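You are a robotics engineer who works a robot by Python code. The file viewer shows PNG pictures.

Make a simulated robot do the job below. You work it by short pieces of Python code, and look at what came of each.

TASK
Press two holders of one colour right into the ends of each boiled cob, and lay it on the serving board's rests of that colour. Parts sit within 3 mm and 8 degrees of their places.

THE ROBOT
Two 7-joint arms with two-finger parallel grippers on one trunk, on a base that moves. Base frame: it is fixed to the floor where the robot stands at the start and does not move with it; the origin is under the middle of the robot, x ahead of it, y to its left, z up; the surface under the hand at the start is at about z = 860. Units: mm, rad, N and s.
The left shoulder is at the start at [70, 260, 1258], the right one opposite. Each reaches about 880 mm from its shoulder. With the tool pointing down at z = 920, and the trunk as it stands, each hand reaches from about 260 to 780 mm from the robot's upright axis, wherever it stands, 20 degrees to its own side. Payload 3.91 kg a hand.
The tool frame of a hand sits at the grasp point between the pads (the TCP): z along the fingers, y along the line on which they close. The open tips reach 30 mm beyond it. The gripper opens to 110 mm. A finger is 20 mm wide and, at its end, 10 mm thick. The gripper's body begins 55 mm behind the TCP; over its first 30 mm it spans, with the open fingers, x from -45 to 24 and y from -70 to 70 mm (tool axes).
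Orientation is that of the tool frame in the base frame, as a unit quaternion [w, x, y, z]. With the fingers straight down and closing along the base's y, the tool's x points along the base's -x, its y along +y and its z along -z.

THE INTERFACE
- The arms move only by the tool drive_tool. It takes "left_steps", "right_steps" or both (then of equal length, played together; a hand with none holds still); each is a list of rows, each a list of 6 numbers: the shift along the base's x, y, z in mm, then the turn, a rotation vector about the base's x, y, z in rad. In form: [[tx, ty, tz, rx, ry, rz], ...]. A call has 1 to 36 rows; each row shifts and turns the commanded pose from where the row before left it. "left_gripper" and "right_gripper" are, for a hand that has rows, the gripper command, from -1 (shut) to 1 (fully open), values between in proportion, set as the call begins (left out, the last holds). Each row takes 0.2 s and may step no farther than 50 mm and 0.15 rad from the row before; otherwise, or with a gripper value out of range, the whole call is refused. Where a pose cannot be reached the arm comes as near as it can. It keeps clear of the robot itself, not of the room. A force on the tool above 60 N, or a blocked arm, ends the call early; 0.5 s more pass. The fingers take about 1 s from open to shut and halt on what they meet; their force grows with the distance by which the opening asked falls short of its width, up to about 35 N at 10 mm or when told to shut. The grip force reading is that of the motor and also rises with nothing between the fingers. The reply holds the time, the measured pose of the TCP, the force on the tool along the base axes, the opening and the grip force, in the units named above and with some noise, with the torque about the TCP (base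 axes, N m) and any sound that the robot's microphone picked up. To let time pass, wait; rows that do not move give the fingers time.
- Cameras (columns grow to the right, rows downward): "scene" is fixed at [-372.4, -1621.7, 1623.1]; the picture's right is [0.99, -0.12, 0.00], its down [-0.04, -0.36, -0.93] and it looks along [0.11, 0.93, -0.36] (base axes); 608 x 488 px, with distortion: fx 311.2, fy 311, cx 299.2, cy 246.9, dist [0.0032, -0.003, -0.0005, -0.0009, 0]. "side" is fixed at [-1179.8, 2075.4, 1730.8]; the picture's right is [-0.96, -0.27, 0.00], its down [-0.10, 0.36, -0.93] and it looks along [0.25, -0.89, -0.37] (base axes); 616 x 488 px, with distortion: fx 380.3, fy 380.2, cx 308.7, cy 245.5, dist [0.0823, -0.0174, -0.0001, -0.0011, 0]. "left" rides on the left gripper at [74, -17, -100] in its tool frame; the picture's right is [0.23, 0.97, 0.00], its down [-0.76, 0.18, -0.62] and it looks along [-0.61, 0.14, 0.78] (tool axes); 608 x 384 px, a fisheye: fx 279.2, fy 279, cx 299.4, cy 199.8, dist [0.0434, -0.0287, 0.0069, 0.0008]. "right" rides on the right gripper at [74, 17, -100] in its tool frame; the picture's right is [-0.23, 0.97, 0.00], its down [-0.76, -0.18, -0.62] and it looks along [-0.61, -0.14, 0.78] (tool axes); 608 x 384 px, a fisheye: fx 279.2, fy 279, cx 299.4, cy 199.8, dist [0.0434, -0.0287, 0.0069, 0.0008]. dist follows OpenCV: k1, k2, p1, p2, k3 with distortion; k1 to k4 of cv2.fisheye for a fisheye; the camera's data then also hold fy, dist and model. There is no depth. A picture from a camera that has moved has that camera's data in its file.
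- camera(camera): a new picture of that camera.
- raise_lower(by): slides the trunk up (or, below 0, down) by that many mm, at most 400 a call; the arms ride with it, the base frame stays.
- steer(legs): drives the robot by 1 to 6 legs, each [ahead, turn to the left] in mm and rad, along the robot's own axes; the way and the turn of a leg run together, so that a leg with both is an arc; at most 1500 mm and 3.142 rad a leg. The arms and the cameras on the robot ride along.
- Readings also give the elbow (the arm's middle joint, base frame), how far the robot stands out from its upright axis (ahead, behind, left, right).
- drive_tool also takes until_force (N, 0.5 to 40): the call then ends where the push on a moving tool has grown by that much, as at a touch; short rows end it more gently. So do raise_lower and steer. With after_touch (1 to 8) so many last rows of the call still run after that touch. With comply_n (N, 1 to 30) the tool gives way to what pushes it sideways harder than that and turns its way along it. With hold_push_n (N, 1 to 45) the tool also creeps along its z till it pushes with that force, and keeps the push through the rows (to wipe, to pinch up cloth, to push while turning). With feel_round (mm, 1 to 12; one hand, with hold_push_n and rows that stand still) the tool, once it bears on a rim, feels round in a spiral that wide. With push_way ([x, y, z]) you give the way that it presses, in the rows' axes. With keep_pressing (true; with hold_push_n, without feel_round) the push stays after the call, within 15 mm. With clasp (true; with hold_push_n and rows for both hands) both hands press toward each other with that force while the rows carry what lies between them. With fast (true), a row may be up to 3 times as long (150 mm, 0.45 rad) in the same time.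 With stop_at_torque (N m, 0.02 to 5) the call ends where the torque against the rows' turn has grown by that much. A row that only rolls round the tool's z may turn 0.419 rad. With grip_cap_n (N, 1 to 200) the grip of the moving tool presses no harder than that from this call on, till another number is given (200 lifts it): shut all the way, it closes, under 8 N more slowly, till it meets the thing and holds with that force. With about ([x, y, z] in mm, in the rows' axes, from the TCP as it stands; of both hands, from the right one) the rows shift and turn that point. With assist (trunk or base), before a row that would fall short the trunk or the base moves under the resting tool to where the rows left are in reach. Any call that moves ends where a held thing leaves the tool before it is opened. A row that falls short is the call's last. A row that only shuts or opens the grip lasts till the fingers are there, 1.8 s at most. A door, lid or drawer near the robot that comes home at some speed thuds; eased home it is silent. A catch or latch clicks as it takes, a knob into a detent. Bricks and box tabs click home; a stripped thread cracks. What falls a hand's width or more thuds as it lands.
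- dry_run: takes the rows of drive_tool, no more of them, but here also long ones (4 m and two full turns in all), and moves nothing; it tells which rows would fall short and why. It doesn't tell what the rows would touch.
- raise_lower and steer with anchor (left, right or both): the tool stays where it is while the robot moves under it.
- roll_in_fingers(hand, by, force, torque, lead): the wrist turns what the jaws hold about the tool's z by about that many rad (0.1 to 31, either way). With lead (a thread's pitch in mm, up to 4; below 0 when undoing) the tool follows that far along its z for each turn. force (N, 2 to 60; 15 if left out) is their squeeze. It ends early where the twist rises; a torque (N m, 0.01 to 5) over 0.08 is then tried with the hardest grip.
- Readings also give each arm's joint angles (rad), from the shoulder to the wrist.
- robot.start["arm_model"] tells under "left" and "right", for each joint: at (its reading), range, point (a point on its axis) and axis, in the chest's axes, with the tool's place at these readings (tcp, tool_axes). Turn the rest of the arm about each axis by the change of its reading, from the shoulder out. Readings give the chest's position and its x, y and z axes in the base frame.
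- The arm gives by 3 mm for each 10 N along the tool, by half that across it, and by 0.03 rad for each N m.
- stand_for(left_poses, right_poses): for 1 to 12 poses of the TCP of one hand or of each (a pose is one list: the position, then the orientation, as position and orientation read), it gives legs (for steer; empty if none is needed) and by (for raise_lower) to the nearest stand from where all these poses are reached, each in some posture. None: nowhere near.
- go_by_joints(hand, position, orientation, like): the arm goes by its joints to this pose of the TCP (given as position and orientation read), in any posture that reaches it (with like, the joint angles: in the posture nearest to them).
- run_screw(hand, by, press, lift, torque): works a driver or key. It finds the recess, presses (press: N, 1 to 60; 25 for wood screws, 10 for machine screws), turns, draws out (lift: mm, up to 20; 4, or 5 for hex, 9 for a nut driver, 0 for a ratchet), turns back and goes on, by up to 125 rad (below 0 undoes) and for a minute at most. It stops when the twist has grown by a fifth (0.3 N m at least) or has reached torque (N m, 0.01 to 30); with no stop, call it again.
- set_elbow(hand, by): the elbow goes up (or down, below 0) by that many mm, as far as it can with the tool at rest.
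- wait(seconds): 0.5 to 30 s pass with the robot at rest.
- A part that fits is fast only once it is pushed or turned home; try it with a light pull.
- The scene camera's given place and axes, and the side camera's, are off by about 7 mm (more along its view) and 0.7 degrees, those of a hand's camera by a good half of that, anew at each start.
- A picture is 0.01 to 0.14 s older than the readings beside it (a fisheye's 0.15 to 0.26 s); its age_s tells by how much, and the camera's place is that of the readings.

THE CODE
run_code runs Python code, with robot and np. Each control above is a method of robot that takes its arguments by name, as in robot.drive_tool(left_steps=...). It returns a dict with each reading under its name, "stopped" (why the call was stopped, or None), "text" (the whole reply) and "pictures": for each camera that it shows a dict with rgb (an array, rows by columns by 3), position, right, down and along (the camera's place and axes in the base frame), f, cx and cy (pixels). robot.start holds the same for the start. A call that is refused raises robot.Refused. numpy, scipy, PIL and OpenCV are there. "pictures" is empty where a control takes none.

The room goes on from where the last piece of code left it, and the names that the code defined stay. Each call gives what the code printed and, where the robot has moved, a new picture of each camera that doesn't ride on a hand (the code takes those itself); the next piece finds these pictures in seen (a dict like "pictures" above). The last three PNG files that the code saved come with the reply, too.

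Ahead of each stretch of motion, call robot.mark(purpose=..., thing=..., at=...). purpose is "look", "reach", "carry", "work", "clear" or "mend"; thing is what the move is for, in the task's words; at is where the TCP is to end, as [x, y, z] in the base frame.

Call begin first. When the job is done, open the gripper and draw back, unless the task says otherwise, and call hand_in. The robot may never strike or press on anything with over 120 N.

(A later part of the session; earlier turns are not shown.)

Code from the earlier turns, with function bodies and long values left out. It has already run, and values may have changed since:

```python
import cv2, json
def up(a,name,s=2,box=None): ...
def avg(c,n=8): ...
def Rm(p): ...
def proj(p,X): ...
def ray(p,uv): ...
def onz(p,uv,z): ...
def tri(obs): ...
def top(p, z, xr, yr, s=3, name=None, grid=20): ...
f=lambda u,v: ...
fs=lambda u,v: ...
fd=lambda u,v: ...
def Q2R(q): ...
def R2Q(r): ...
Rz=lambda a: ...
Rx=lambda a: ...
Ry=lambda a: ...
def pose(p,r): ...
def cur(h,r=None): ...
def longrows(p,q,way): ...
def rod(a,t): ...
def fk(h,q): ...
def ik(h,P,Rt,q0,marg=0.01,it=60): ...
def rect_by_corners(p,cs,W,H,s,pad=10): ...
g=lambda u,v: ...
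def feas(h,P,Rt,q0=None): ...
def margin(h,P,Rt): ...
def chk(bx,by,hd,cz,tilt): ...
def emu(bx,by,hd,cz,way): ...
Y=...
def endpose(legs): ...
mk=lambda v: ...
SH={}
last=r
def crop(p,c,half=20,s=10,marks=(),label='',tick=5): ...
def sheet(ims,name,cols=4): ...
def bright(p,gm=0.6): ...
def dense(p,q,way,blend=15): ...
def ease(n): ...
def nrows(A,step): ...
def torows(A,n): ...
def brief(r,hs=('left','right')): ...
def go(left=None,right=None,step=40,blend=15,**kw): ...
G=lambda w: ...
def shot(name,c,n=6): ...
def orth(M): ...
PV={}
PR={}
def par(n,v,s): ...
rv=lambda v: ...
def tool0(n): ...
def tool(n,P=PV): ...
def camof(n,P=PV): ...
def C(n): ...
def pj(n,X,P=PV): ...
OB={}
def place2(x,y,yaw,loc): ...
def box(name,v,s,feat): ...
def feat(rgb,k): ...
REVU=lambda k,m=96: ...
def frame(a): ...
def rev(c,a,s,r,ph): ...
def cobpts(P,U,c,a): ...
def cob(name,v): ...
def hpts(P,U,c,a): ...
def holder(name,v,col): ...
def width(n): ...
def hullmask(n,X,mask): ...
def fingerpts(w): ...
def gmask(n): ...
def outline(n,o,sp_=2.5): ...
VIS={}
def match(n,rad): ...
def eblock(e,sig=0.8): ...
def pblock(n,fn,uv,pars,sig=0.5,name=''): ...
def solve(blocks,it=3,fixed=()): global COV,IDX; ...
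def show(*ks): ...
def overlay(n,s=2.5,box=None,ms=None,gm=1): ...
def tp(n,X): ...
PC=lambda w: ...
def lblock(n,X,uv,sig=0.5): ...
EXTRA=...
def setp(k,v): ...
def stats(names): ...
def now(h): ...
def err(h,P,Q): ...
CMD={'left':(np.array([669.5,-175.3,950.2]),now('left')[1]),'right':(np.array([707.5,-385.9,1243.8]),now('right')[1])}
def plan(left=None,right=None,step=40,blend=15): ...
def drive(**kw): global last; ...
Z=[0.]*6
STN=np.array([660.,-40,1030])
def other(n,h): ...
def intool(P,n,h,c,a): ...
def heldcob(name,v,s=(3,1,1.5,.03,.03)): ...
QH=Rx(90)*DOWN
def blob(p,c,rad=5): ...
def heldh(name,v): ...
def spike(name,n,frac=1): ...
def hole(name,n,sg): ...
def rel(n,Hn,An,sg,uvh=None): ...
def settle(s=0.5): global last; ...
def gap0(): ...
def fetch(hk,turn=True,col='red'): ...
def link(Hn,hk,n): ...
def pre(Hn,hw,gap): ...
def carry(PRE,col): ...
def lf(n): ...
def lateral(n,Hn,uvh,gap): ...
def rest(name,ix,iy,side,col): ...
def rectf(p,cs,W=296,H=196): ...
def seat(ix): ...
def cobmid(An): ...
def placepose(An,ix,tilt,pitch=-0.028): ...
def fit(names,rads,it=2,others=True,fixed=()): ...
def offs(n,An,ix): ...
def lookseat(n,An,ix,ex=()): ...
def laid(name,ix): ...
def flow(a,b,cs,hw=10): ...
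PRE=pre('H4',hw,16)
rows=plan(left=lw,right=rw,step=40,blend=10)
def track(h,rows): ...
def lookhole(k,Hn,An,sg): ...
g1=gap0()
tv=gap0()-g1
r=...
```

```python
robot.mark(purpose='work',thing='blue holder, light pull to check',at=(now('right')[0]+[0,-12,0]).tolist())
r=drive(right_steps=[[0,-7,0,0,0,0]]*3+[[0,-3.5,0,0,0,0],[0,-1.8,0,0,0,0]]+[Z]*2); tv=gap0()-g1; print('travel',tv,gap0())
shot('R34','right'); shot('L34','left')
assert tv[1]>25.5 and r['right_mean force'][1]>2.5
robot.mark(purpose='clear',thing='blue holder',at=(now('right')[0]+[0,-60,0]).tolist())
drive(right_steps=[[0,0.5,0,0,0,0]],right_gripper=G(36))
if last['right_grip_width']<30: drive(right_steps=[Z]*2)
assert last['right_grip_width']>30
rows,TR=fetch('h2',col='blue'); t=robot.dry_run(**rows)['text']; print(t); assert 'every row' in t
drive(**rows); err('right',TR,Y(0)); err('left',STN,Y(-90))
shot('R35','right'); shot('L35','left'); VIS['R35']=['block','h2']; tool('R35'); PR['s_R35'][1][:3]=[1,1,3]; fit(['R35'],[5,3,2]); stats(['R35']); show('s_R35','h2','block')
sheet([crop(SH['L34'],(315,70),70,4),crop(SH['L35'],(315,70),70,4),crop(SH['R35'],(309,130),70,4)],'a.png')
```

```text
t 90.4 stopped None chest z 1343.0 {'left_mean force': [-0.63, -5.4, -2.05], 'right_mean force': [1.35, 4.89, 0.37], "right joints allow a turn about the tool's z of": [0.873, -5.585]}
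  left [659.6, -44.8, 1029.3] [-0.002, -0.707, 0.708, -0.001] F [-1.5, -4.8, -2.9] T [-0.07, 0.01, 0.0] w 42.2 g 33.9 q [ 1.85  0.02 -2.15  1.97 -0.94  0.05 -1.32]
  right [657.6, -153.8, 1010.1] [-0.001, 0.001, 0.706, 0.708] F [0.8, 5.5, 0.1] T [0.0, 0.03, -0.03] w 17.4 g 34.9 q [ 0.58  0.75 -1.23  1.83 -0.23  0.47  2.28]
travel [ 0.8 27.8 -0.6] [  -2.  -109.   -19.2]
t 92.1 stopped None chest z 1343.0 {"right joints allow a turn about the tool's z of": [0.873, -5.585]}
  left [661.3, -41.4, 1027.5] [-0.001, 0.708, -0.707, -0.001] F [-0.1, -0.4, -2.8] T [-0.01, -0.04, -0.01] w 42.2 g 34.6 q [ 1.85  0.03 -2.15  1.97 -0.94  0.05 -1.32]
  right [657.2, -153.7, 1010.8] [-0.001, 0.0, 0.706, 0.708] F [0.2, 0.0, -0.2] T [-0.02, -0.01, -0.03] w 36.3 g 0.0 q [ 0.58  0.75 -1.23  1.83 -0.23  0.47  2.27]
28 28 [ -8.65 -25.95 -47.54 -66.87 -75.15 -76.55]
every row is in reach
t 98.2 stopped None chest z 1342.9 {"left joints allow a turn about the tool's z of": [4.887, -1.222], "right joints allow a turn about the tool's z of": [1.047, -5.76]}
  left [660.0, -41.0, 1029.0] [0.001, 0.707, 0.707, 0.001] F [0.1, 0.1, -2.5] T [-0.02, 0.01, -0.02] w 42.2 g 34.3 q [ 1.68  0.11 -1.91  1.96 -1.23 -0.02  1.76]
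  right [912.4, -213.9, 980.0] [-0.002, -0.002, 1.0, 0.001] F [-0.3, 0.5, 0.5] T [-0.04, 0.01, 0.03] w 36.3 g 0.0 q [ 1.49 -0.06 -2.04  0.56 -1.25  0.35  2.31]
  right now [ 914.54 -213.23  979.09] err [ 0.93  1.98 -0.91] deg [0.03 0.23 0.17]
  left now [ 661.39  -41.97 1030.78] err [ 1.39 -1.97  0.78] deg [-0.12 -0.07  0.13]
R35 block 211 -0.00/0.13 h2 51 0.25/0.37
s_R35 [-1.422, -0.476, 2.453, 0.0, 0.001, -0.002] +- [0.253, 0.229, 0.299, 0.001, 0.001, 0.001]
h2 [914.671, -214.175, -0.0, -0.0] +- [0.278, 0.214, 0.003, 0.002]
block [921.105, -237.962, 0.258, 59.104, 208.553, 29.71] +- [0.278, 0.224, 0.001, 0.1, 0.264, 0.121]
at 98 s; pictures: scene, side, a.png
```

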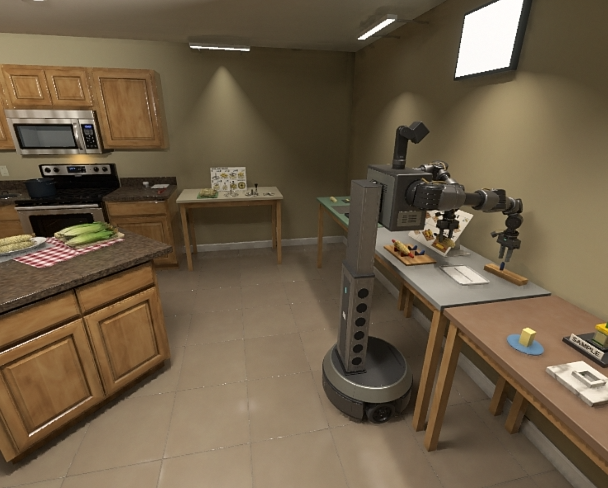

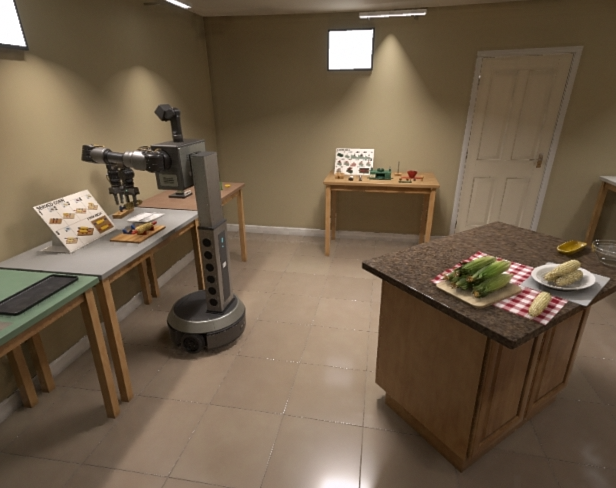

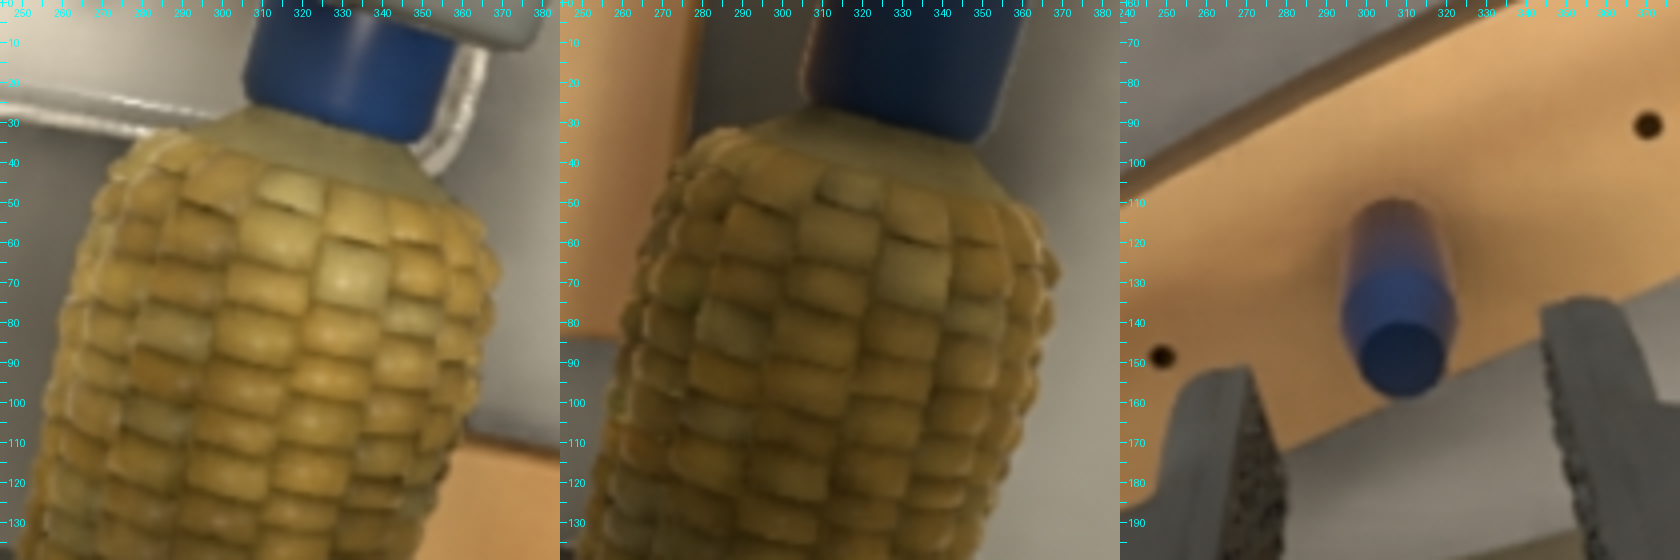

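```python
TR=[914.6,-214.8,930.3]
robot.mark(purpose='reach',thing='blue holder',at=TR)
r=go(right=[(TR,Y(0))],step=16); err('right',TR,Y(0))
e=(now('right')[0]+np.array(r['right_position']))/2-np.r_[PV['h2'][:2],930]; print(e)
assert np.abs(e).max()<3.5
drive(right_steps=[[0,float(-e[1]*0.7),0,0,0,0]],right_gripper=-1)
if last['right_grasp_force']<25: drive(right_steps=[Z]*3)
assert last['right_grasp_force']>25 and last['right_grip_width']>15
shot('R36','right'); shot('L36','left')
heldh('H2',[0,0,39,0,0]); OB['H2']['feat']='blue'; VIS['R36']=['block','H2']; tool('R36'); PR['s_R36'][1][:3]=[1,1,1]; link('H2','h2','R36')
# cob B lies in the hand as cob A did: compare the kernels
print('B against A',flow('L15','L35',[(318,60),(310,95),(300,135),(290,175),(280,215),(270,250)]))
EXTRA.append(dict(res=lambda P:(P['B']-P['A'])/[.3,.2,.4,.003,.004],pars=['A','B'],name='x:AB',sig=1,rob=50))
fit(['R36'],[4,3,2]); show('H2','A','B','ends')
hw=hole('B','L36',1)(PV); PRE=pre('H2',hw,13); print(hw,PRE)
carry(PRE,'blue')
uvh,(d,ax,ha)=lookhole(37,'H2','B',1); print(gap0())
```

```text
t 99.4 stopped None chest z 1342.9 {"right joints allow a turn about the tool's z of": [0.698, -5.76]}
  left [660.0, -41.1, 1029.0] [0.001, 0.708, 0.707, 0.001] F [-0.2, -0.1, -2.6] T [-0.01, 0.0, 0.0] w 42.2 g 34.3 q [ 1.68  0.11 -1.91  1.96 -1.23 -0.02  1.76]
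  right [913.4, -213.6, 931.0] [-0.002, -0.002, 1.0, 0.0] F [0.0, -0.2, -0.1] T [0.02, 0.04, -0.02] w 36.3 g 0.1 q [ 1.39 -0.16 -2.25  0.35 -1.13  0.53  2.31]
  right now [ 915.08 -214.15  931.68] err [0.48 0.65 1.38] deg [-0.04  0.26  0.09]
[-0.43  0.3   1.34]
t 100.2 stopped None chest z 1342.9 {"right joints allow a turn about the tool's z of": [0.698, -5.76]}
  left [660.0, -41.2, 1029.0] [0.001, 0.708, 0.707, 0.001] F [-1.1, -0.2, -2.9] T [0.0, -0.01, 0.0] w 42.2 g 34.3 q [ 1.68  0.11 -1.91  1.96 -1.23 -0.02  1.76]
  right [916.2, -214.3, 931.0] [-0.002, -0.002, 1.0, 0.001] F [0.5, 0.3, 0.3] T [-0.01, 0.02, 0.01] w 17.2 g 34.7 q [ 1.39 -0.16 -2.26  0.34 -1.13  0.54  2.31]
B against A [[-0.84  0.33]
 [-1.    0.03]
 [-1.16 -0.07]
 [-0.24 -0.09]
 [-0.51 -0.22]
 [-0.38  0.03]]
H2 [0.433, 0.112, 39.524, -0.003, -0.001] +- [0.279, 0.243, 0.384, 0.006, 0.006]
A [-13.196, 0.125, 18.52, -0.003, -0.017] +- [0.271, 0.086, 0.341, 0.001, 0.003]
B [-13.589, 0.067, 19.122, -0.003, -0.017] +- [0.277, 0.096, 0.374, 0.001, 0.003]
ends [-0.135, 6.597] +- [0.502, 1.157]
[ 661.2  -144.74 1013.38] [ 661.52 -220.55 1013.29]
t 104.1 stopped None chest z 1342.8 {"right joints allow a turn about the tool's z of": [0.698, -5.585]}
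  left [659.8, -41.4, 1029.1] [0.001, 0.708, 0.707, 0.001] F [0.4, 0.5, -1.9] T [0.0, -0.06, 0.0] w 42.2 g 33.8 q [ 1.68  0.11 -1.91  1.96 -1.23 -0.02  1.76]
  right [660.6, -218.8, 1013.2] [-0.001, 0.0, 0.708, 0.707] F [0.2, -0.4, -0.3] T [-0.03, 0.03, 0.01] w 17.1 g 35.1 q [ 0.61  0.9  -1.28  1.84 -0.18  0.6   2.3 ]
t 104.6 stopped None chest z 1342.8 {'left_mean force': [0.22, 0.3, -2.18], 'right_mean force': [0.34, -0.62, -0.3]}
  left [660.0, -41.2, 1029.0] [0.001, 0.708, 0.707, 0.001] F [0.3, -0.3, -1.8] T [-0.03, 0.02, -0.01] w 42.2 g 34.5 q [ 1.68  0.11 -1.91  1.96 -1.23 -0.02  1.76]
  right [660.8, -219.0, 1013.0] [0.0, -0.001, 0.708, 0.706] F [-0.6, -0.6, -0.1] T [0.01, 0.01, 0.0] w 17.1 g 35.4 q [ 0.61  0.9  -1.28  1.84 -0.18  0.6   2.3 ]
  right now [ 660.31 -218.56 1012.93] err [-1.21  2.   -0.36] deg [-0.24 -0.12  0.01]
hole px [306.28 123.28] pred [309.2  127.04]
hole by model [ 661.17 -144.75 1013.39] by ray [ 658.06 -144.77 1012.06]
tip->hole [-1.88 10.98 -0.7 ] cob axis [0.003, 1.0, -0.019] holder axis [0.003, 1.0, -0.005] hole in tool [ 2.24 -0.56 73.79]
[   0.8 -177.8  -16. ]
at 105 s; pictures: scene, side, a.png
```

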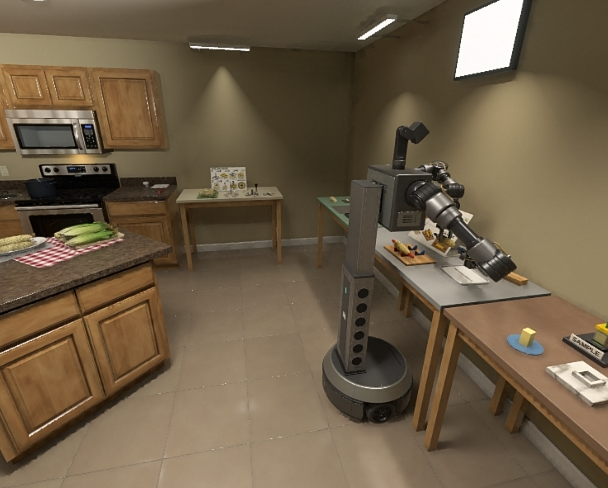

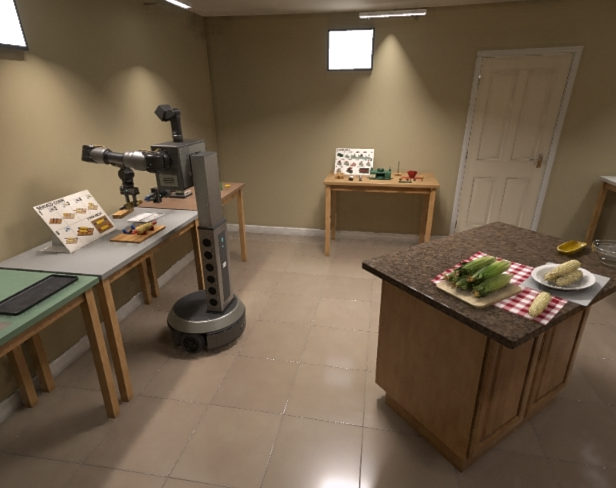

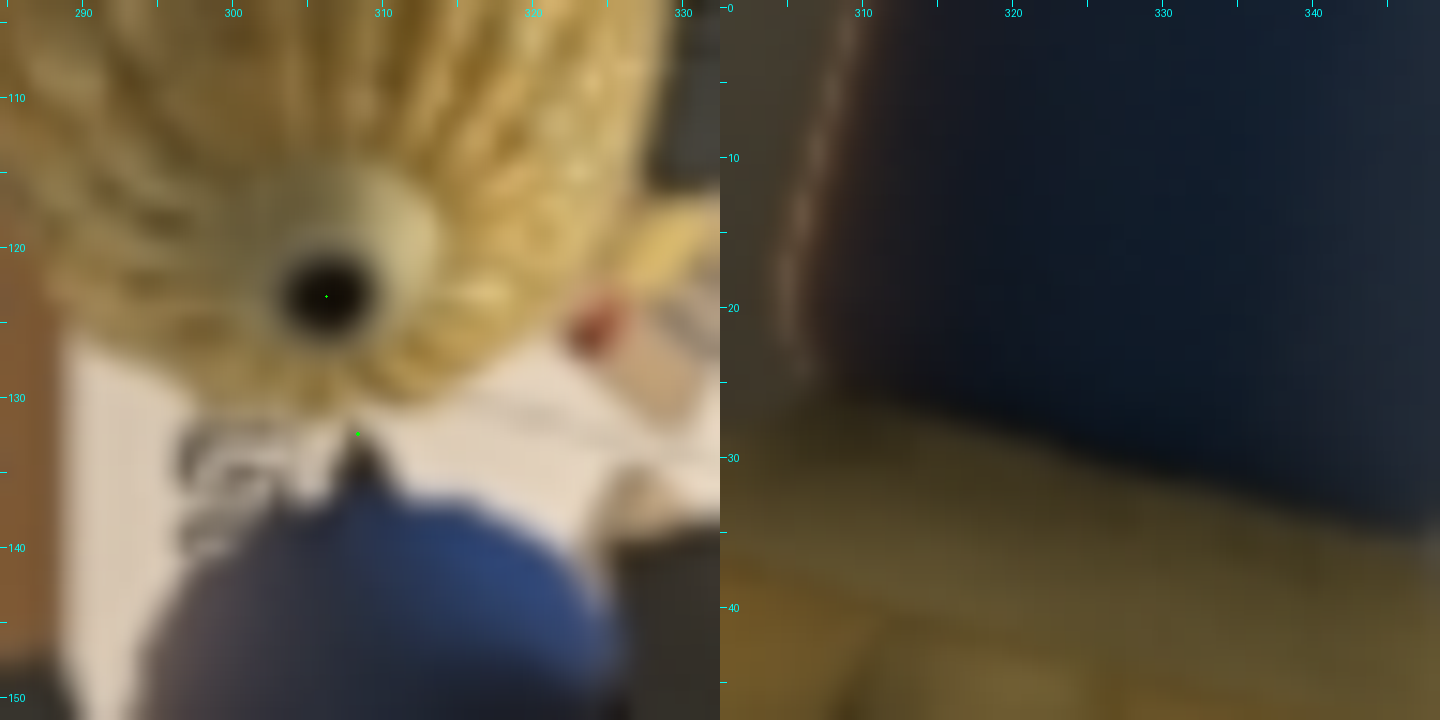

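```python
d=lateral('R37','H2',uvh,13); print(d)
robot.mark(purpose='work',thing='blue holder into the cob',at=(now('right')[0]+d+[0,24,0]).tolist())
drive(right_steps=[[float(d[0]*.5),3.5,float(d[2]*.5),0,0,0],[float(d[0]*.5),4.5,float(d[2]*.5),0,0,0],[0,2.5,0,0,0,0]]+[Z]*3)
uvh,(d,ax,ha)=lookhole(38,'H2','B',1); print(gap0())
for gp_ in (1.5,2.5,3.5,4.5): print(lateral('R38','H2',uvh,gp_))
```

```text
[-1.04 13.   -0.84]
t 105.8 stopped None chest z 1342.8 {'left_mean force': [0.16, -0.02, -2.09], 'right_mean force': [-0.07, 0.15, 0.09], "right joints allow a turn about the tool's z of": [0.698, -5.585]}
  left [659.9, -41.3, 1029.0] [0.001, 0.708, 0.707, 0.001] F [-0.8, -0.4, -1.8] T [0.02, 0.0, 0.02] w 42.2 g 33.9 q [ 1.68  0.11 -1.91  1.96 -1.23 -0.02  1.76]
  right [660.1, -209.1, 1012.7] [0.0, -0.001, 0.708, 0.706] F [-0.4, -0.8, -0.4] T [-0.02, 0.0, -0.01] w 17.1 g 35.1 q [ 0.61  0.88 -1.28  1.84 -0.18  0.58  2.3 ]
hole px [308.11 129.38] pred [310.16 132.27]
hole by model [ 661.19 -144.83 1013.36] by ray [ 658.92 -144.84 1012.5 ]
tip->hole [-1.46  1.48  0.18] cob axis [0.003, 1.0, -0.019] holder axis [0.001, 1.0, -0.005] hole in tool [ 1.82  0.29 64.29]
[   0.2 -167.8  -16.3]
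[-1.45  1.5   0.18]
[-1.01  2.5   0.12]
[-0.56  3.5   0.05]
[-0.12  4.5  -0.02]
at 106 s; pictures: scene, side, a.png
```

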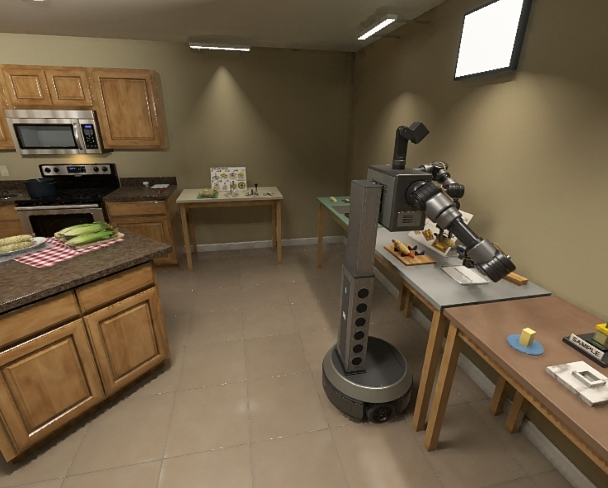

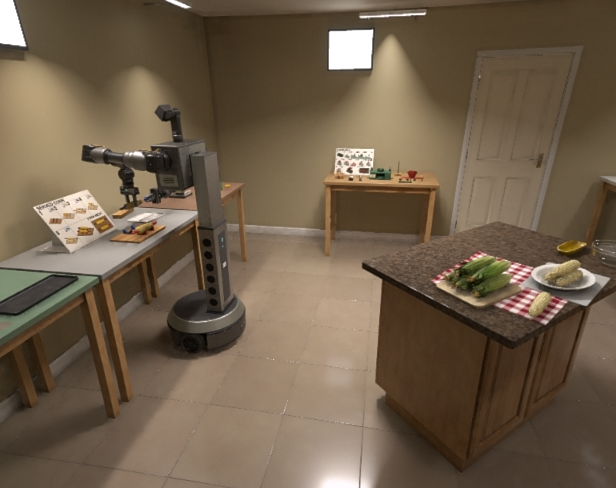

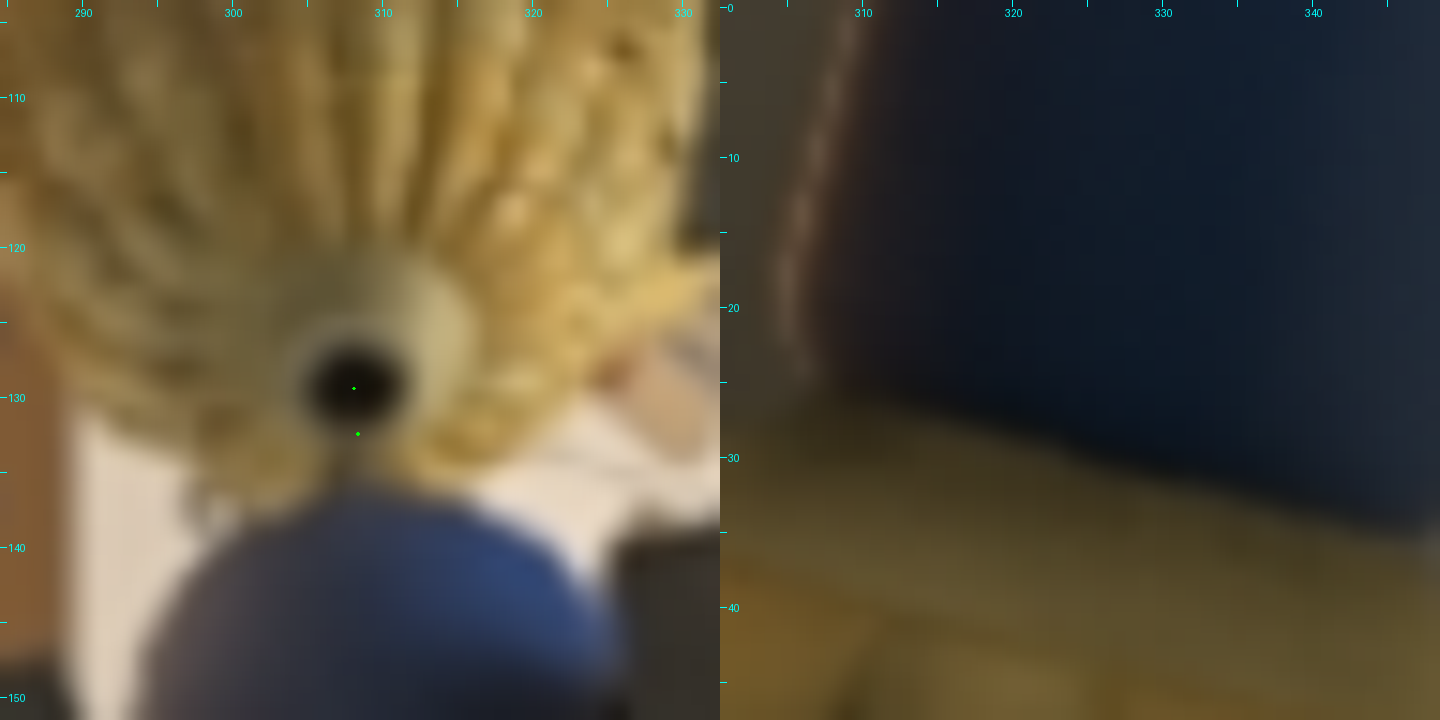

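```python
g1=gap0()
r=drive(right_steps=[[-0.9,1,0,0,0,0],[0,2,0,0,0,0]]+[[0,3,0,0,0,0]]*3,until_force=7); tv=gap0()-g1; print('travel',tv)
shot('R39','right')
if not r['stopped'] and tv[1]>8.5:
    rem=27.3-tv[1]+(25+r['right_ft_force'][1])/1.3; print(rem)
    r=drive(right_steps=[[0,rem/9,0,0,0,0]]*9,until_force=28); print('travel',gap0()-g1,gap0())
shot('R40','right'); shot('L40','left',4)
sheet([crop(SH['R39'],(309,150),70,4),crop(SH['R40'],(309,150),70,4),crop(SH['R21'],(309,150),70,4)],'a.png')
```

```text
t 107.4 stopped None chest z 1342.8 {"right joints allow a turn about the tool's z of": [0.698, -5.585]}
  left [659.9, -41.2, 1029.4] [0.002, 0.708, 0.706, -0.001] F [0.4, -0.6, -2.3] T [0.0, 0.03, -0.03] w 42.2 g 34.5 q [ 1.68  0.12 -1.91  1.96 -1.23 -0.02  1.76]
  right [659.6, -198.1, 1012.1] [0.0, 0.0, 0.708, 0.706] F [0.7, -0.6, -0.1] T [0.0, 0.02, -0.02] w 17.1 g 34.8 q [ 0.61  0.86 -1.28  1.84 -0.18  0.55  2.3 ]
travel [-0.5 10.9 -1. ]
35.16923076923074
t 109.6 stopped None chest z 1342.8 {"right joints allow a turn about the tool's z of": [0.698, -5.585], 'heard': 'snap'}
  left [662.5, -30.2, 1028.0] [-0.005, 0.706, 0.708, 0.005] F [1.6, 23.8, -0.8] T [0.13, 0.01, 0.01] w 42.2 g 34.3 q [ 1.68  0.12 -1.91  1.96 -1.24 -0.02  1.76]
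  right [659.9, -171.0, 1009.7] [0.0, 0.001, 0.708, 0.706] F [-0.6, -23.0, -1.8] T [0.06, 0.01, 0.07] w 17.1 g 35.3 q [ 0.61  0.8  -1.28  1.83 -0.19  0.5   2.29]
travel [-2.8 27.  -2. ] [  -2.6 -140.8  -18.3]
at 110 s; pictures: scene, side, a.png
```

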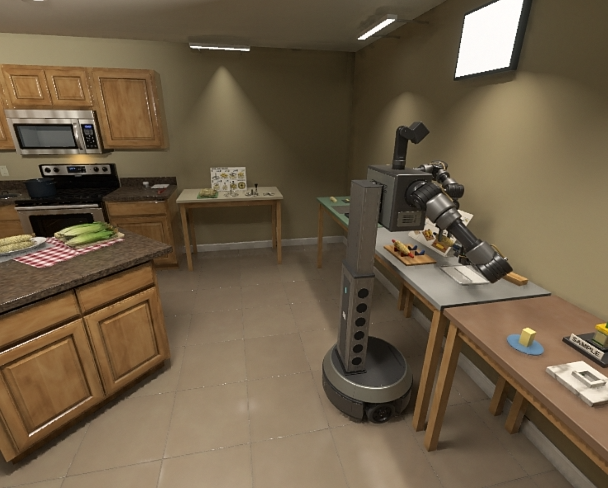

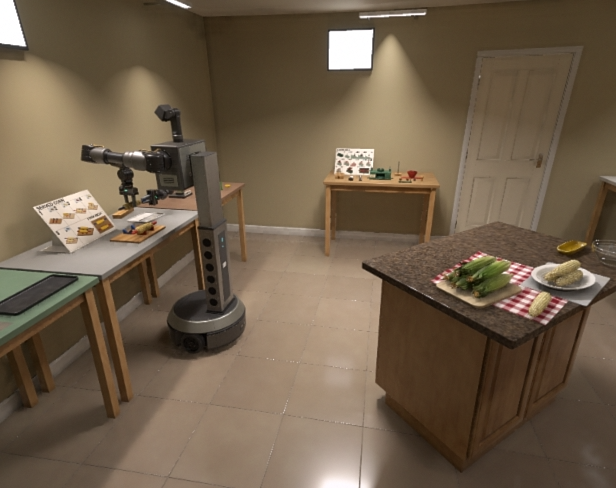

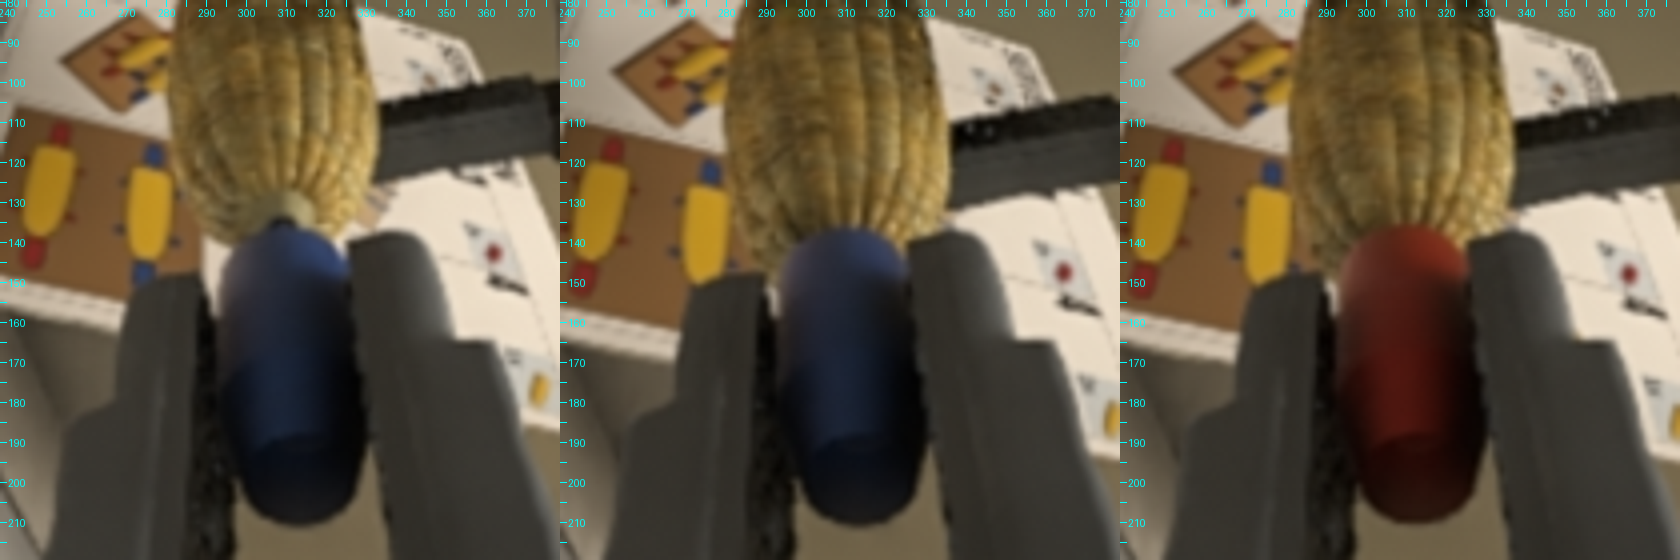

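```python
robot.mark(purpose='work',thing='blue holder, light pull to check',at=(now('right')[0]+[0,-12,0]).tolist())
r=drive(right_steps=[[0,-6,0,0,0,0]]*3+[[0,-3,0,0,0,0],[0,-1.5,0,0,0,0]]+[Z]*2); tv=gap0()-g1; print('travel',tv,gap0())
shot('R41','right'); shot('L41','left')
assert tv[1]>25.5 and r['right_mean force'][1]>2.5
robot.mark(purpose='clear',thing='blue holder',at=[655,-290,1050])
drive(right_steps=[[0,0.5,0,0,0,0]],right_gripper=G(36))
if last['right_grip_width']<30: drive(right_steps=[Z]*2)
assert last['right_grip_width']>30
PP,QP=placepose('B',1,0,-0.035); print(PP)
p=CMD['right'][0]; pl_=CMD['left'][0]
lw=[(pl_+[0,45,0],Y(-90)),(PP+[8,-12,48],QP),(PP+[0,0,18],QP)]
rw=[(p+[0,-60,0],QH),([655,-290,1050],QH)]
rows=plan(left=lw,right=rw,step=30,blend=10)
sep=np.cumsum(np.array(rows['left_steps'])[:5]-np.array(rows['right_steps'])[:5],0); print(sep)
assert all(np.abs(s[[0,2]]).max()<3 for s in sep if s[1]<55)
t=robot.dry_run(**rows)['text']; print(t); assert 'every row' in t
robot.mark(purpose='carry',thing='cob with blue holders to the blue rests',at=PP.tolist())
drive(**rows); settle(); err('left',PP+[0,0,18],QP)
d=lookseat('L42','B',1,['cobR']); offs('L42','A',1); overlay('L42').save('l.png')
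shot('R42','right'); up(SH['R42']['rgb'],'r.png',2)
```

```text
t 111.0 stopped None chest z 1342.8 {'left_mean force': [-0.32, -4.1, -0.16], 'right_mean force': [0.7, 3.61, -1.63], "right joints allow a turn about the tool's z of": [0.698, -5.585]}
  left [661.0, -42.8, 1029.9] [0.003, 0.708, 0.706, -0.002] F [-0.6, -3.5, -0.5] T [-0.14, 0.01, -0.06] w 42.2 g 34.2 q [ 1.68  0.11 -1.9   1.96 -1.23 -0.02  1.76]
  right [660.7, -182.3, 1012.5] [-0.001, 0.0, 0.707, 0.707] F [0.2, 4.3, -1.3] T [-0.1, 0.02, -0.03] w 17.1 g 34.7 q [ 0.62  0.83 -1.3   1.85 -0.17  0.52  2.3 ]
travel [-0.5 28.3 -1.1] [  -0.3 -139.5  -17.4]
t 112.7 stopped None chest z 1342.8 {"right joints allow a turn about the tool's z of": [0.698, -5.585]}
  left [660.4, -42.2, 1028.9] [0.001, 0.708, 0.707, 0.0] F [-0.5, 0.2, -2.5] T [0.02, 0.0, 0.01] w 42.2 g 34.2 q [ 1.68  0.11 -1.91  1.96 -1.23 -0.02  1.76]
  right [660.4, -185.3, 1012.1] [0.001, 0.0, 0.707, 0.708] F [0.3, -0.1, 0.4] T [-0.01, 0.02, 0.01] w 35.9 g 0.1 q [ 0.62  0.83 -1.3   1.84 -0.17  0.53  2.3 ]
axis [0.086, -0.996, -0.035] seat [574.44 105.15 912.19] mid in tool [-16.4    0.06  19.07]
[573.   120.46 932.09]
[[ -0.    18.27  -0.     0.     0.     0.  ]
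 [ -0.52  54.57  -0.33   0.     0.     0.  ]
 [-11.39  95.21  -7.21   0.01   0.     0.01]
 [-27.96 132.93 -18.41   0.02   0.     0.03]
 [-44.06 169.06 -33.89   0.03   0.     0.05]]
every row is in reach
t 114.9 stopped None chest z 1342.7 {"left joints allow a turn about the tool's z of": [4.712, -1.222], "right joints allow a turn about the tool's z of": [0.698, -5.411]}
  left [572.8, 118.9, 948.8] [-0.018, 0.676, 0.737, 0.016] F [-0.1, 1.2, -3.7] T [0.05, -0.01, -0.01] w 42.2 g 34.2 q [ 1.51  0.47 -2.1   2.29 -1.22 -0.39  1.8 ]
  right [653.7, -289.0, 1049.2] [0.001, 0.0, 0.707, 0.707] F [-1.1, -0.4, -0.2] T [0.03, -0.02, 0.03] w 35.9 g 0.0 q [ 0.59  1.09 -1.22  1.91 -0.17  0.72  2.36]
t 115.4 stopped None chest z 1342.7 {'left_mean force': [-0.31, 0.17, -2.35], 'right_mean force': [-0.14, 0.02, 0.15]}
  left [572.8, 119.1, 949.0] [-0.018, 0.676, 0.737, 0.017] F [0.2, 0.7, -2.5] T [0.03, 0.0, -0.01] w 42.2 g 34.1 q [ 1.51  0.47 -2.1   2.29 -1.22 -0.39  1.8 ]
  right [653.8, -288.7, 1049.1] [0.001, 0.0, 0.707, 0.708] F [-0.1, 0.2, 0.0] T [0.04, 0.03, 0.02] w 35.9 g 0.0 q [ 0.59  1.09 -1.22  1.91 -0.17  0.72  2.36]
  left now [572.76 117.44 949.33] err [-0.23 -3.03 -0.77] deg [-0.18 -0.09 -0.26]
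s_L42 [0.743, 0.346, -1.386, -0.002, 0.003, 0.001] +- [0.27, 0.338, 0.304, 0.002, 0.002, 0.001]
L42 cob middle - seat: base [ 0.48 -2.74 15.88] board axes [ 0.24 -2.77 15.88] axis [-0.004, -1.0, -0.03]
L42 cob middle - seat: base [ 0.51 -2.37 16.5 ] board axes [ 0.3  -2.41 16.5 ] axis [-0.003, -1.0, -0.03]
at 115 s; pictures: scene, side, l.png, r.png
```

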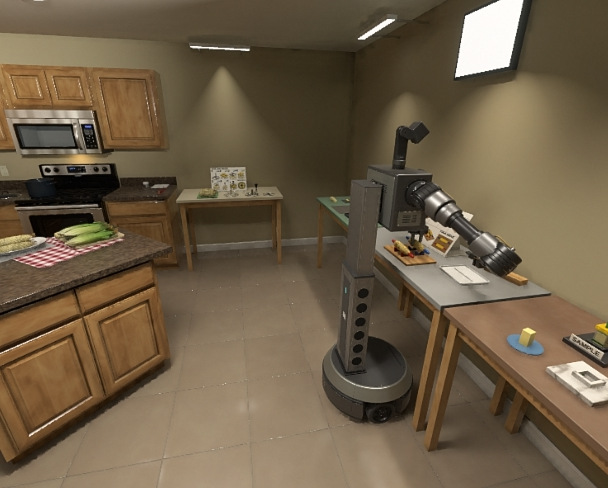

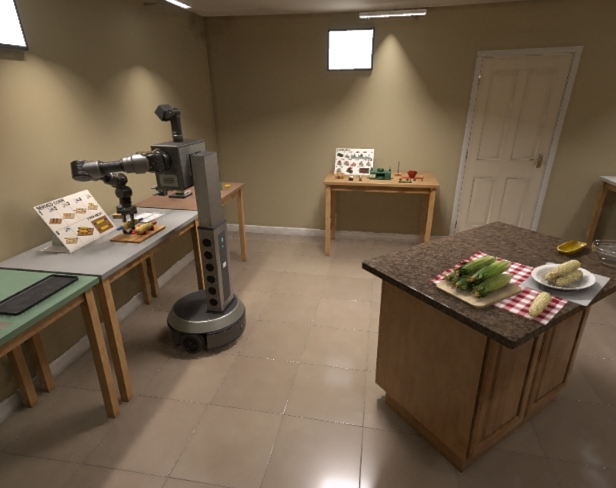

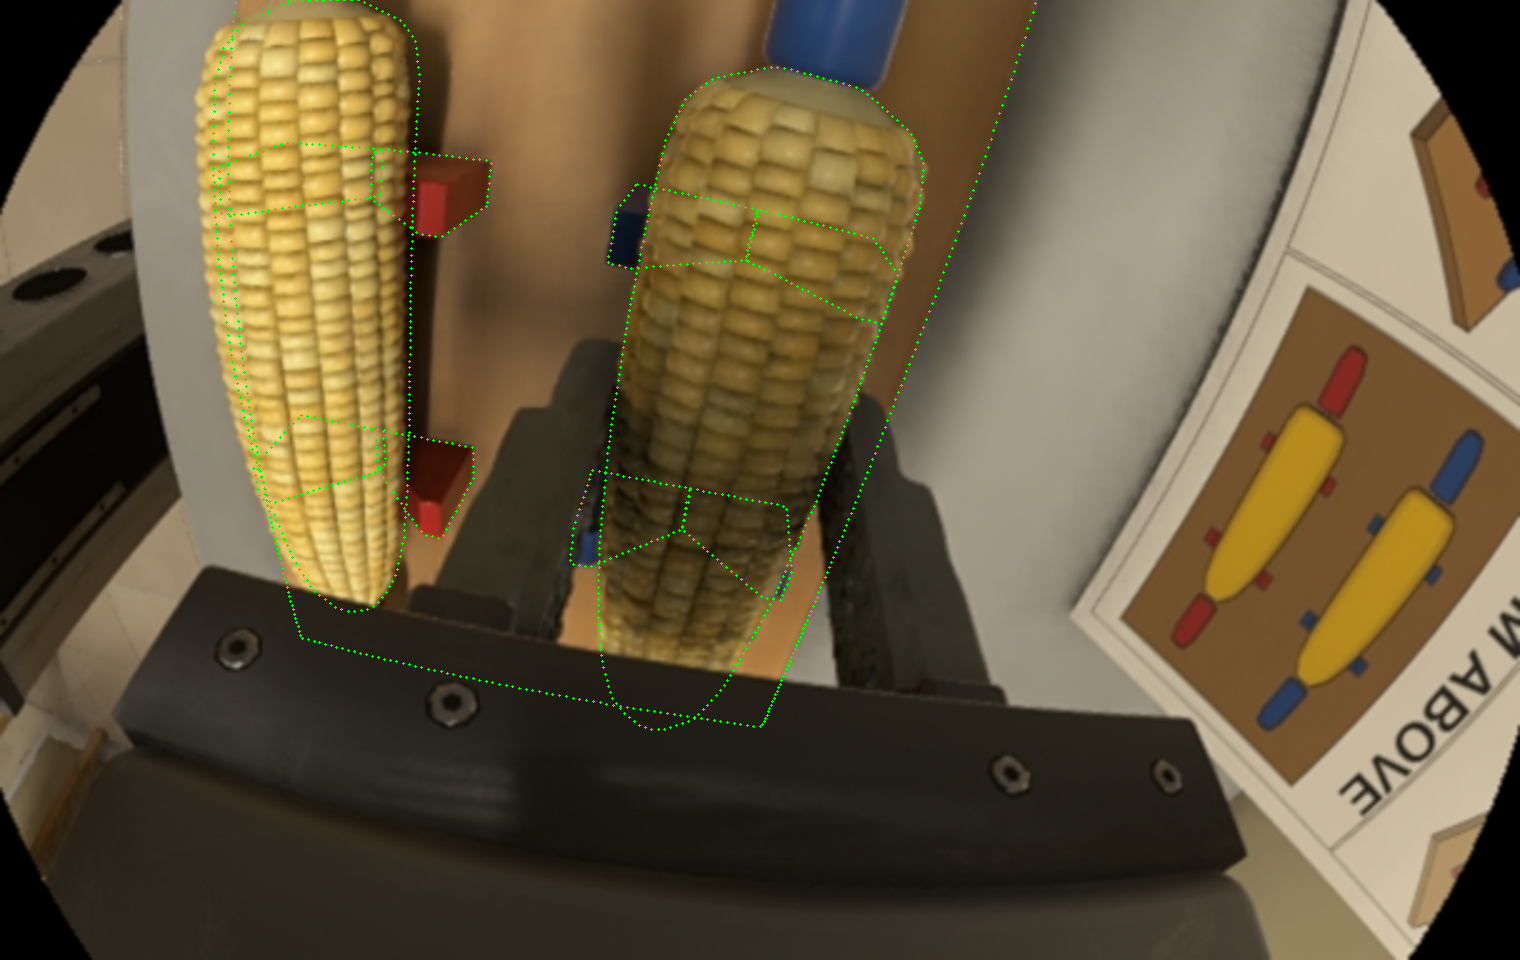

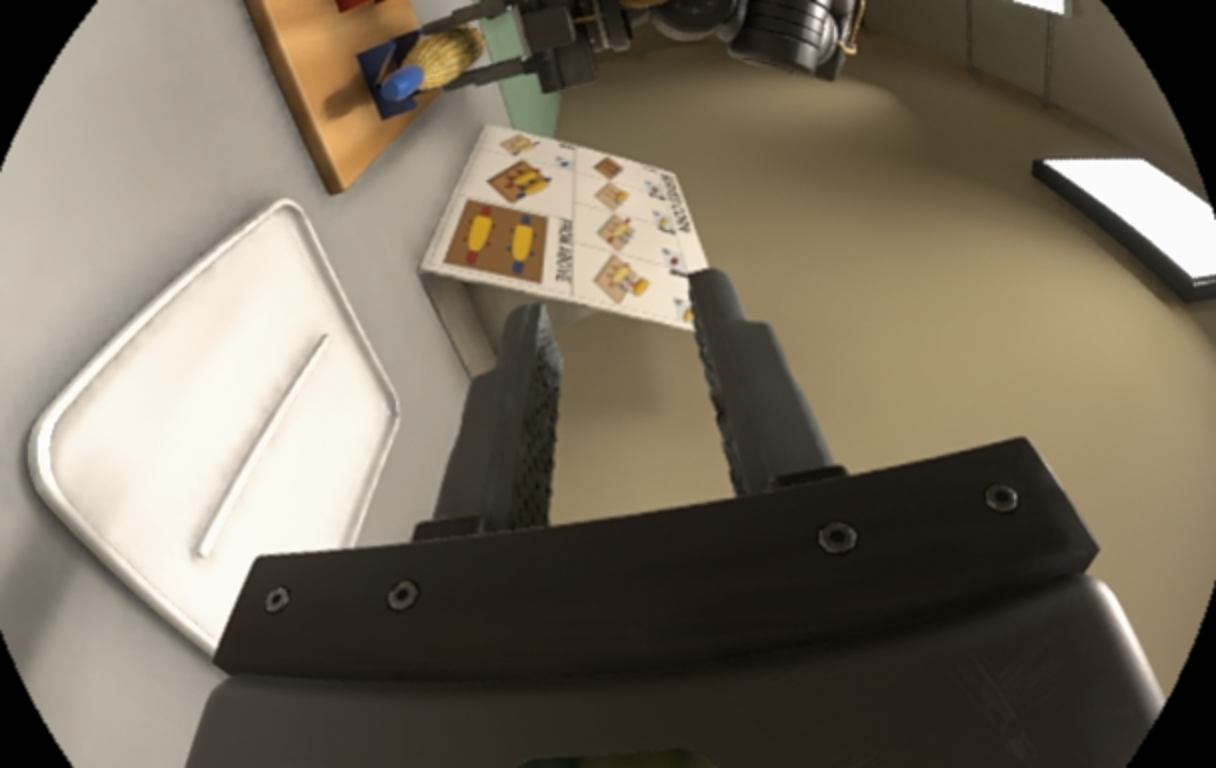

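```python
a=rectf(SH['L42'],[f(1570,465),f(1292,785),f(1120,619),f(1308,286)])
robot.mark(purpose='carry',thing='cob with blue holders to the blue rests',at=PP.tolist())
r=drive(left_steps=[[-0.2,1.3,-3,0,0,0],[-0.2,1.2,-4.5,0,0,0],[0,0,-3.5,0,0,0],[0,0,-1.5,0,0,0],Z,Z],until_force=4)
d=lookseat('L43','B',1,['cobR']); offs('L43','A',1)
for n in ['L42','L43']: SH[n]['skip']=['B']
PV['cobR'][2]+=3
fit(['L42','L43'],[6,4,3,2],fixed=('cobshape',)); show('cobR')
def laidoff(name,ix):
    c,yaw=seat(ix); q=PV[name]; a=np.array([q[3],-1,q[4]]); a/=np.linalg.norm(a); m=q[:3]+a*(85-PV['cobshape'][0]/2); Rb=Rz(-np.degrees(yaw))
    print(name,'middle - seat (across, along, up)',Rb.apply(m-c),'axis deg',np.degrees(Rb.apply(a)[[0,2]]))
laidoff('cobR',-1); d=offs('L43','B',1); overlay('L43').save('l.png')
```

```text
t 116.8 stopped None chest z 1342.7 {'left_mean force': [0.06, -0.24, -2.36], 'right_mean force': [0.0, -0.51, -0.28], "left joints allow a turn about the tool's z of": [4.712, -1.222]}
  left [572.9, 122.5, 936.4] [-0.018, 0.676, 0.737, 0.017] F [0.3, 0.2, -2.4] T [0.01, 0.0, -0.01] w 42.2 g 34.4 q [ 1.48  0.48 -2.11  2.26 -1.21 -0.42  1.76]
  right [653.9, -288.6, 1049.1] [0.001, 0.0, 0.707, 0.707] F [-0.9, 0.1, 1.1] T [0.03, 0.04, 0.04] w 35.9 g 0.1 q [ 0.59  1.09 -1.22  1.91 -0.17  0.72  2.36]
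s_L43 [0.533, -0.384, -0.975, -0.001, 0.003, 0.0] +- [0.249, 0.328, 0.291, 0.002, 0.002, 0.001]
L43 cob middle - seat: base [0.06 1.3  4.13] board axes [0.18 1.29 4.13] axis [-0.004, -1.0, -0.029]
L43 cob middle - seat: base [0.1  1.66 4.75] board axes [0.24 1.65 4.75] axis [-0.004, -1.0, -0.029]
cobR [478.877, 99.842, 914.367, 0.078, -0.06] +- [0.265, 0.34, 0.41, 0.003, 0.005]
cobR middle - seat (across, along, up) [0.18 0.3  1.95] axis deg [-0.5  -3.43]
L43 cob middle - seat: base [0.05 1.28 4.16] board axes [0.16 1.27 4.16] axis [-0.004, -1.0, -0.03]
at 117 s; pictures: scene, side, l.png
```

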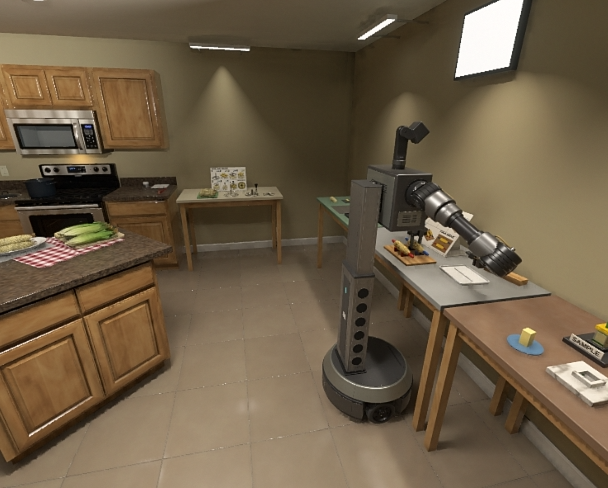

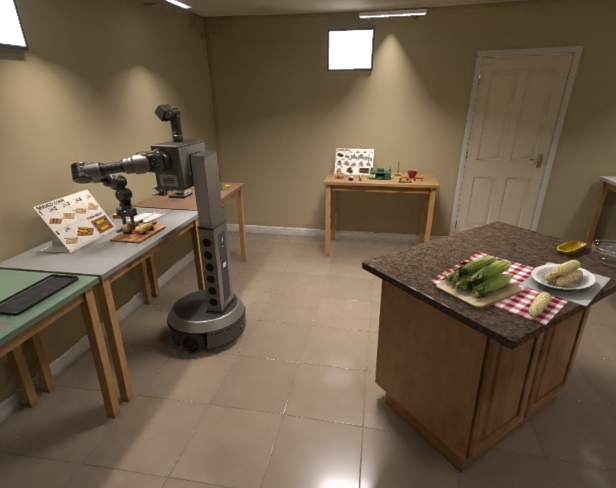

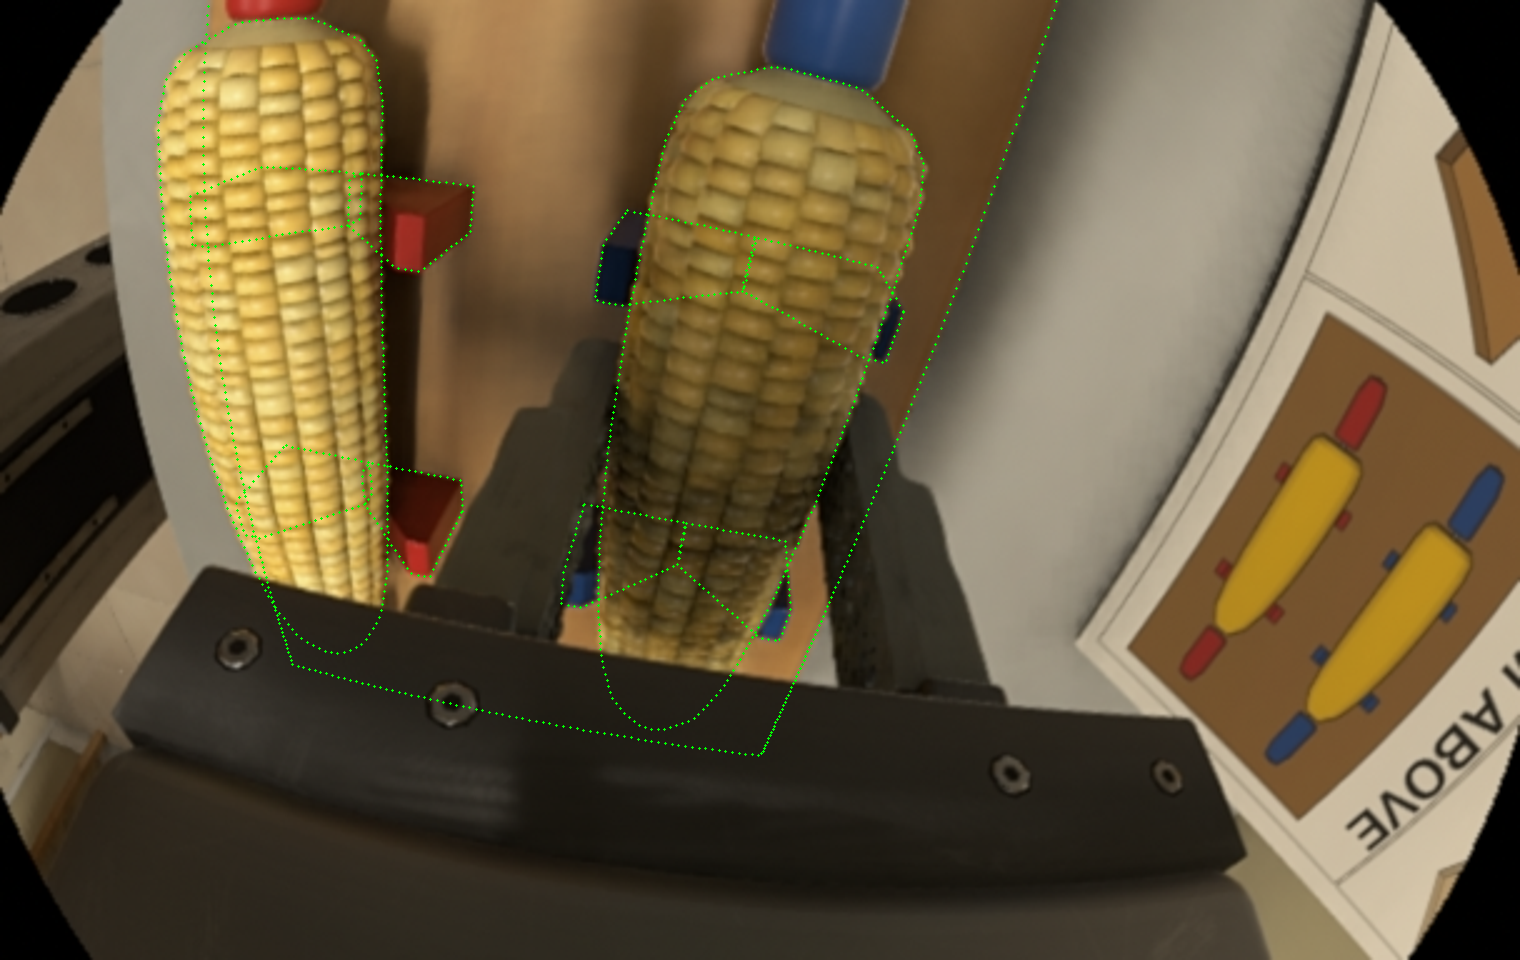

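```python
r=drive(left_steps=[[-0.2,-1.1,-1.5,0,0,0]]+[[0,0,-1.5,0,0,0]]*5,until_force=3.5); settle()
d=lookseat('L44','B',1,['cobR']); offs('L44','A',1); overlay('L44',2).save('l.png')
```

```text
t 118.7 stopped stopped in row 6 (left hand): the force on the tool changed by as much as was asked; the commanded pose now lies on the row's line, as far along as the tool got chest z 1342.6 {"left joints allow a turn about the tool's z of": [4.712, -1.222], 'stopped in row 6 (left hand)': "the force on the tool changed by as much as was asked; the commanded pose now lies on the row's line, as far along as the tool got"}
  left [573.3, 121.8, 928.7] [-0.018, 0.676, 0.737, 0.017] F [0.8, 0.5, -2.2] T [0.02, 0.04, -0.05] w 42.2 g 34.2 q [ 1.46  0.48 -2.11  2.24 -1.2  -0.43  1.75]
  right [653.7, -288.6, 1049.1] [0.001, 0.0, 0.707, 0.708] F [0.1, 0.1, -0.2] T [-0.01, 0.02, 0.02] w 35.9 g 0.1 q [ 0.59  1.09 -1.22  1.91 -0.17  0.72  2.36]
  rebased left [572.29 121.36 931.88] rows would give [572.4  121.86 928.59]
t 119.2 stopped None chest z 1342.7 {'left_mean force': [-0.11, -0.11, -1.38], 'right_mean force': [0.33, 0.14, 0.13]}
  left [573.3, 121.8, 928.7] [-0.018, 0.676, 0.737, 0.017] F [-0.4, -0.1, -2.5] T [0.02, 0.02, 0.04] w 42.2 g 34.4 q [ 1.46  0.48 -2.11  2.24 -1.2  -0.43  1.75]
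  right [653.8, -288.6, 1049.1] [0.001, 0.0, 0.707, 0.708] F [-0.4, 0.1, 0.7] T [-0.03, 0.03, 0.01] w 35.9 g 0.0 q [ 0.59  1.09 -1.22  1.91 -0.17  0.72  2.36]
s_L44 [1.086, -0.747, -2.376, -0.001, 0.003, -0.0] +- [0.24, 0.315, 0.279, 0.002, 0.002, 0.001]
L44 cob middle - seat: base [ 0.46  0.09 -2.65] board axes [ 0.46  0.05 -2.65] axis [-0.003, -1.0, -0.03]
L44 cob middle - seat: base [ 0.48  0.46 -2.01] board axes [ 0.52  0.42 -2.01] axis [-0.003, -1.0, -0.03]
at 119 s; pictures: scene, side, l.png
```

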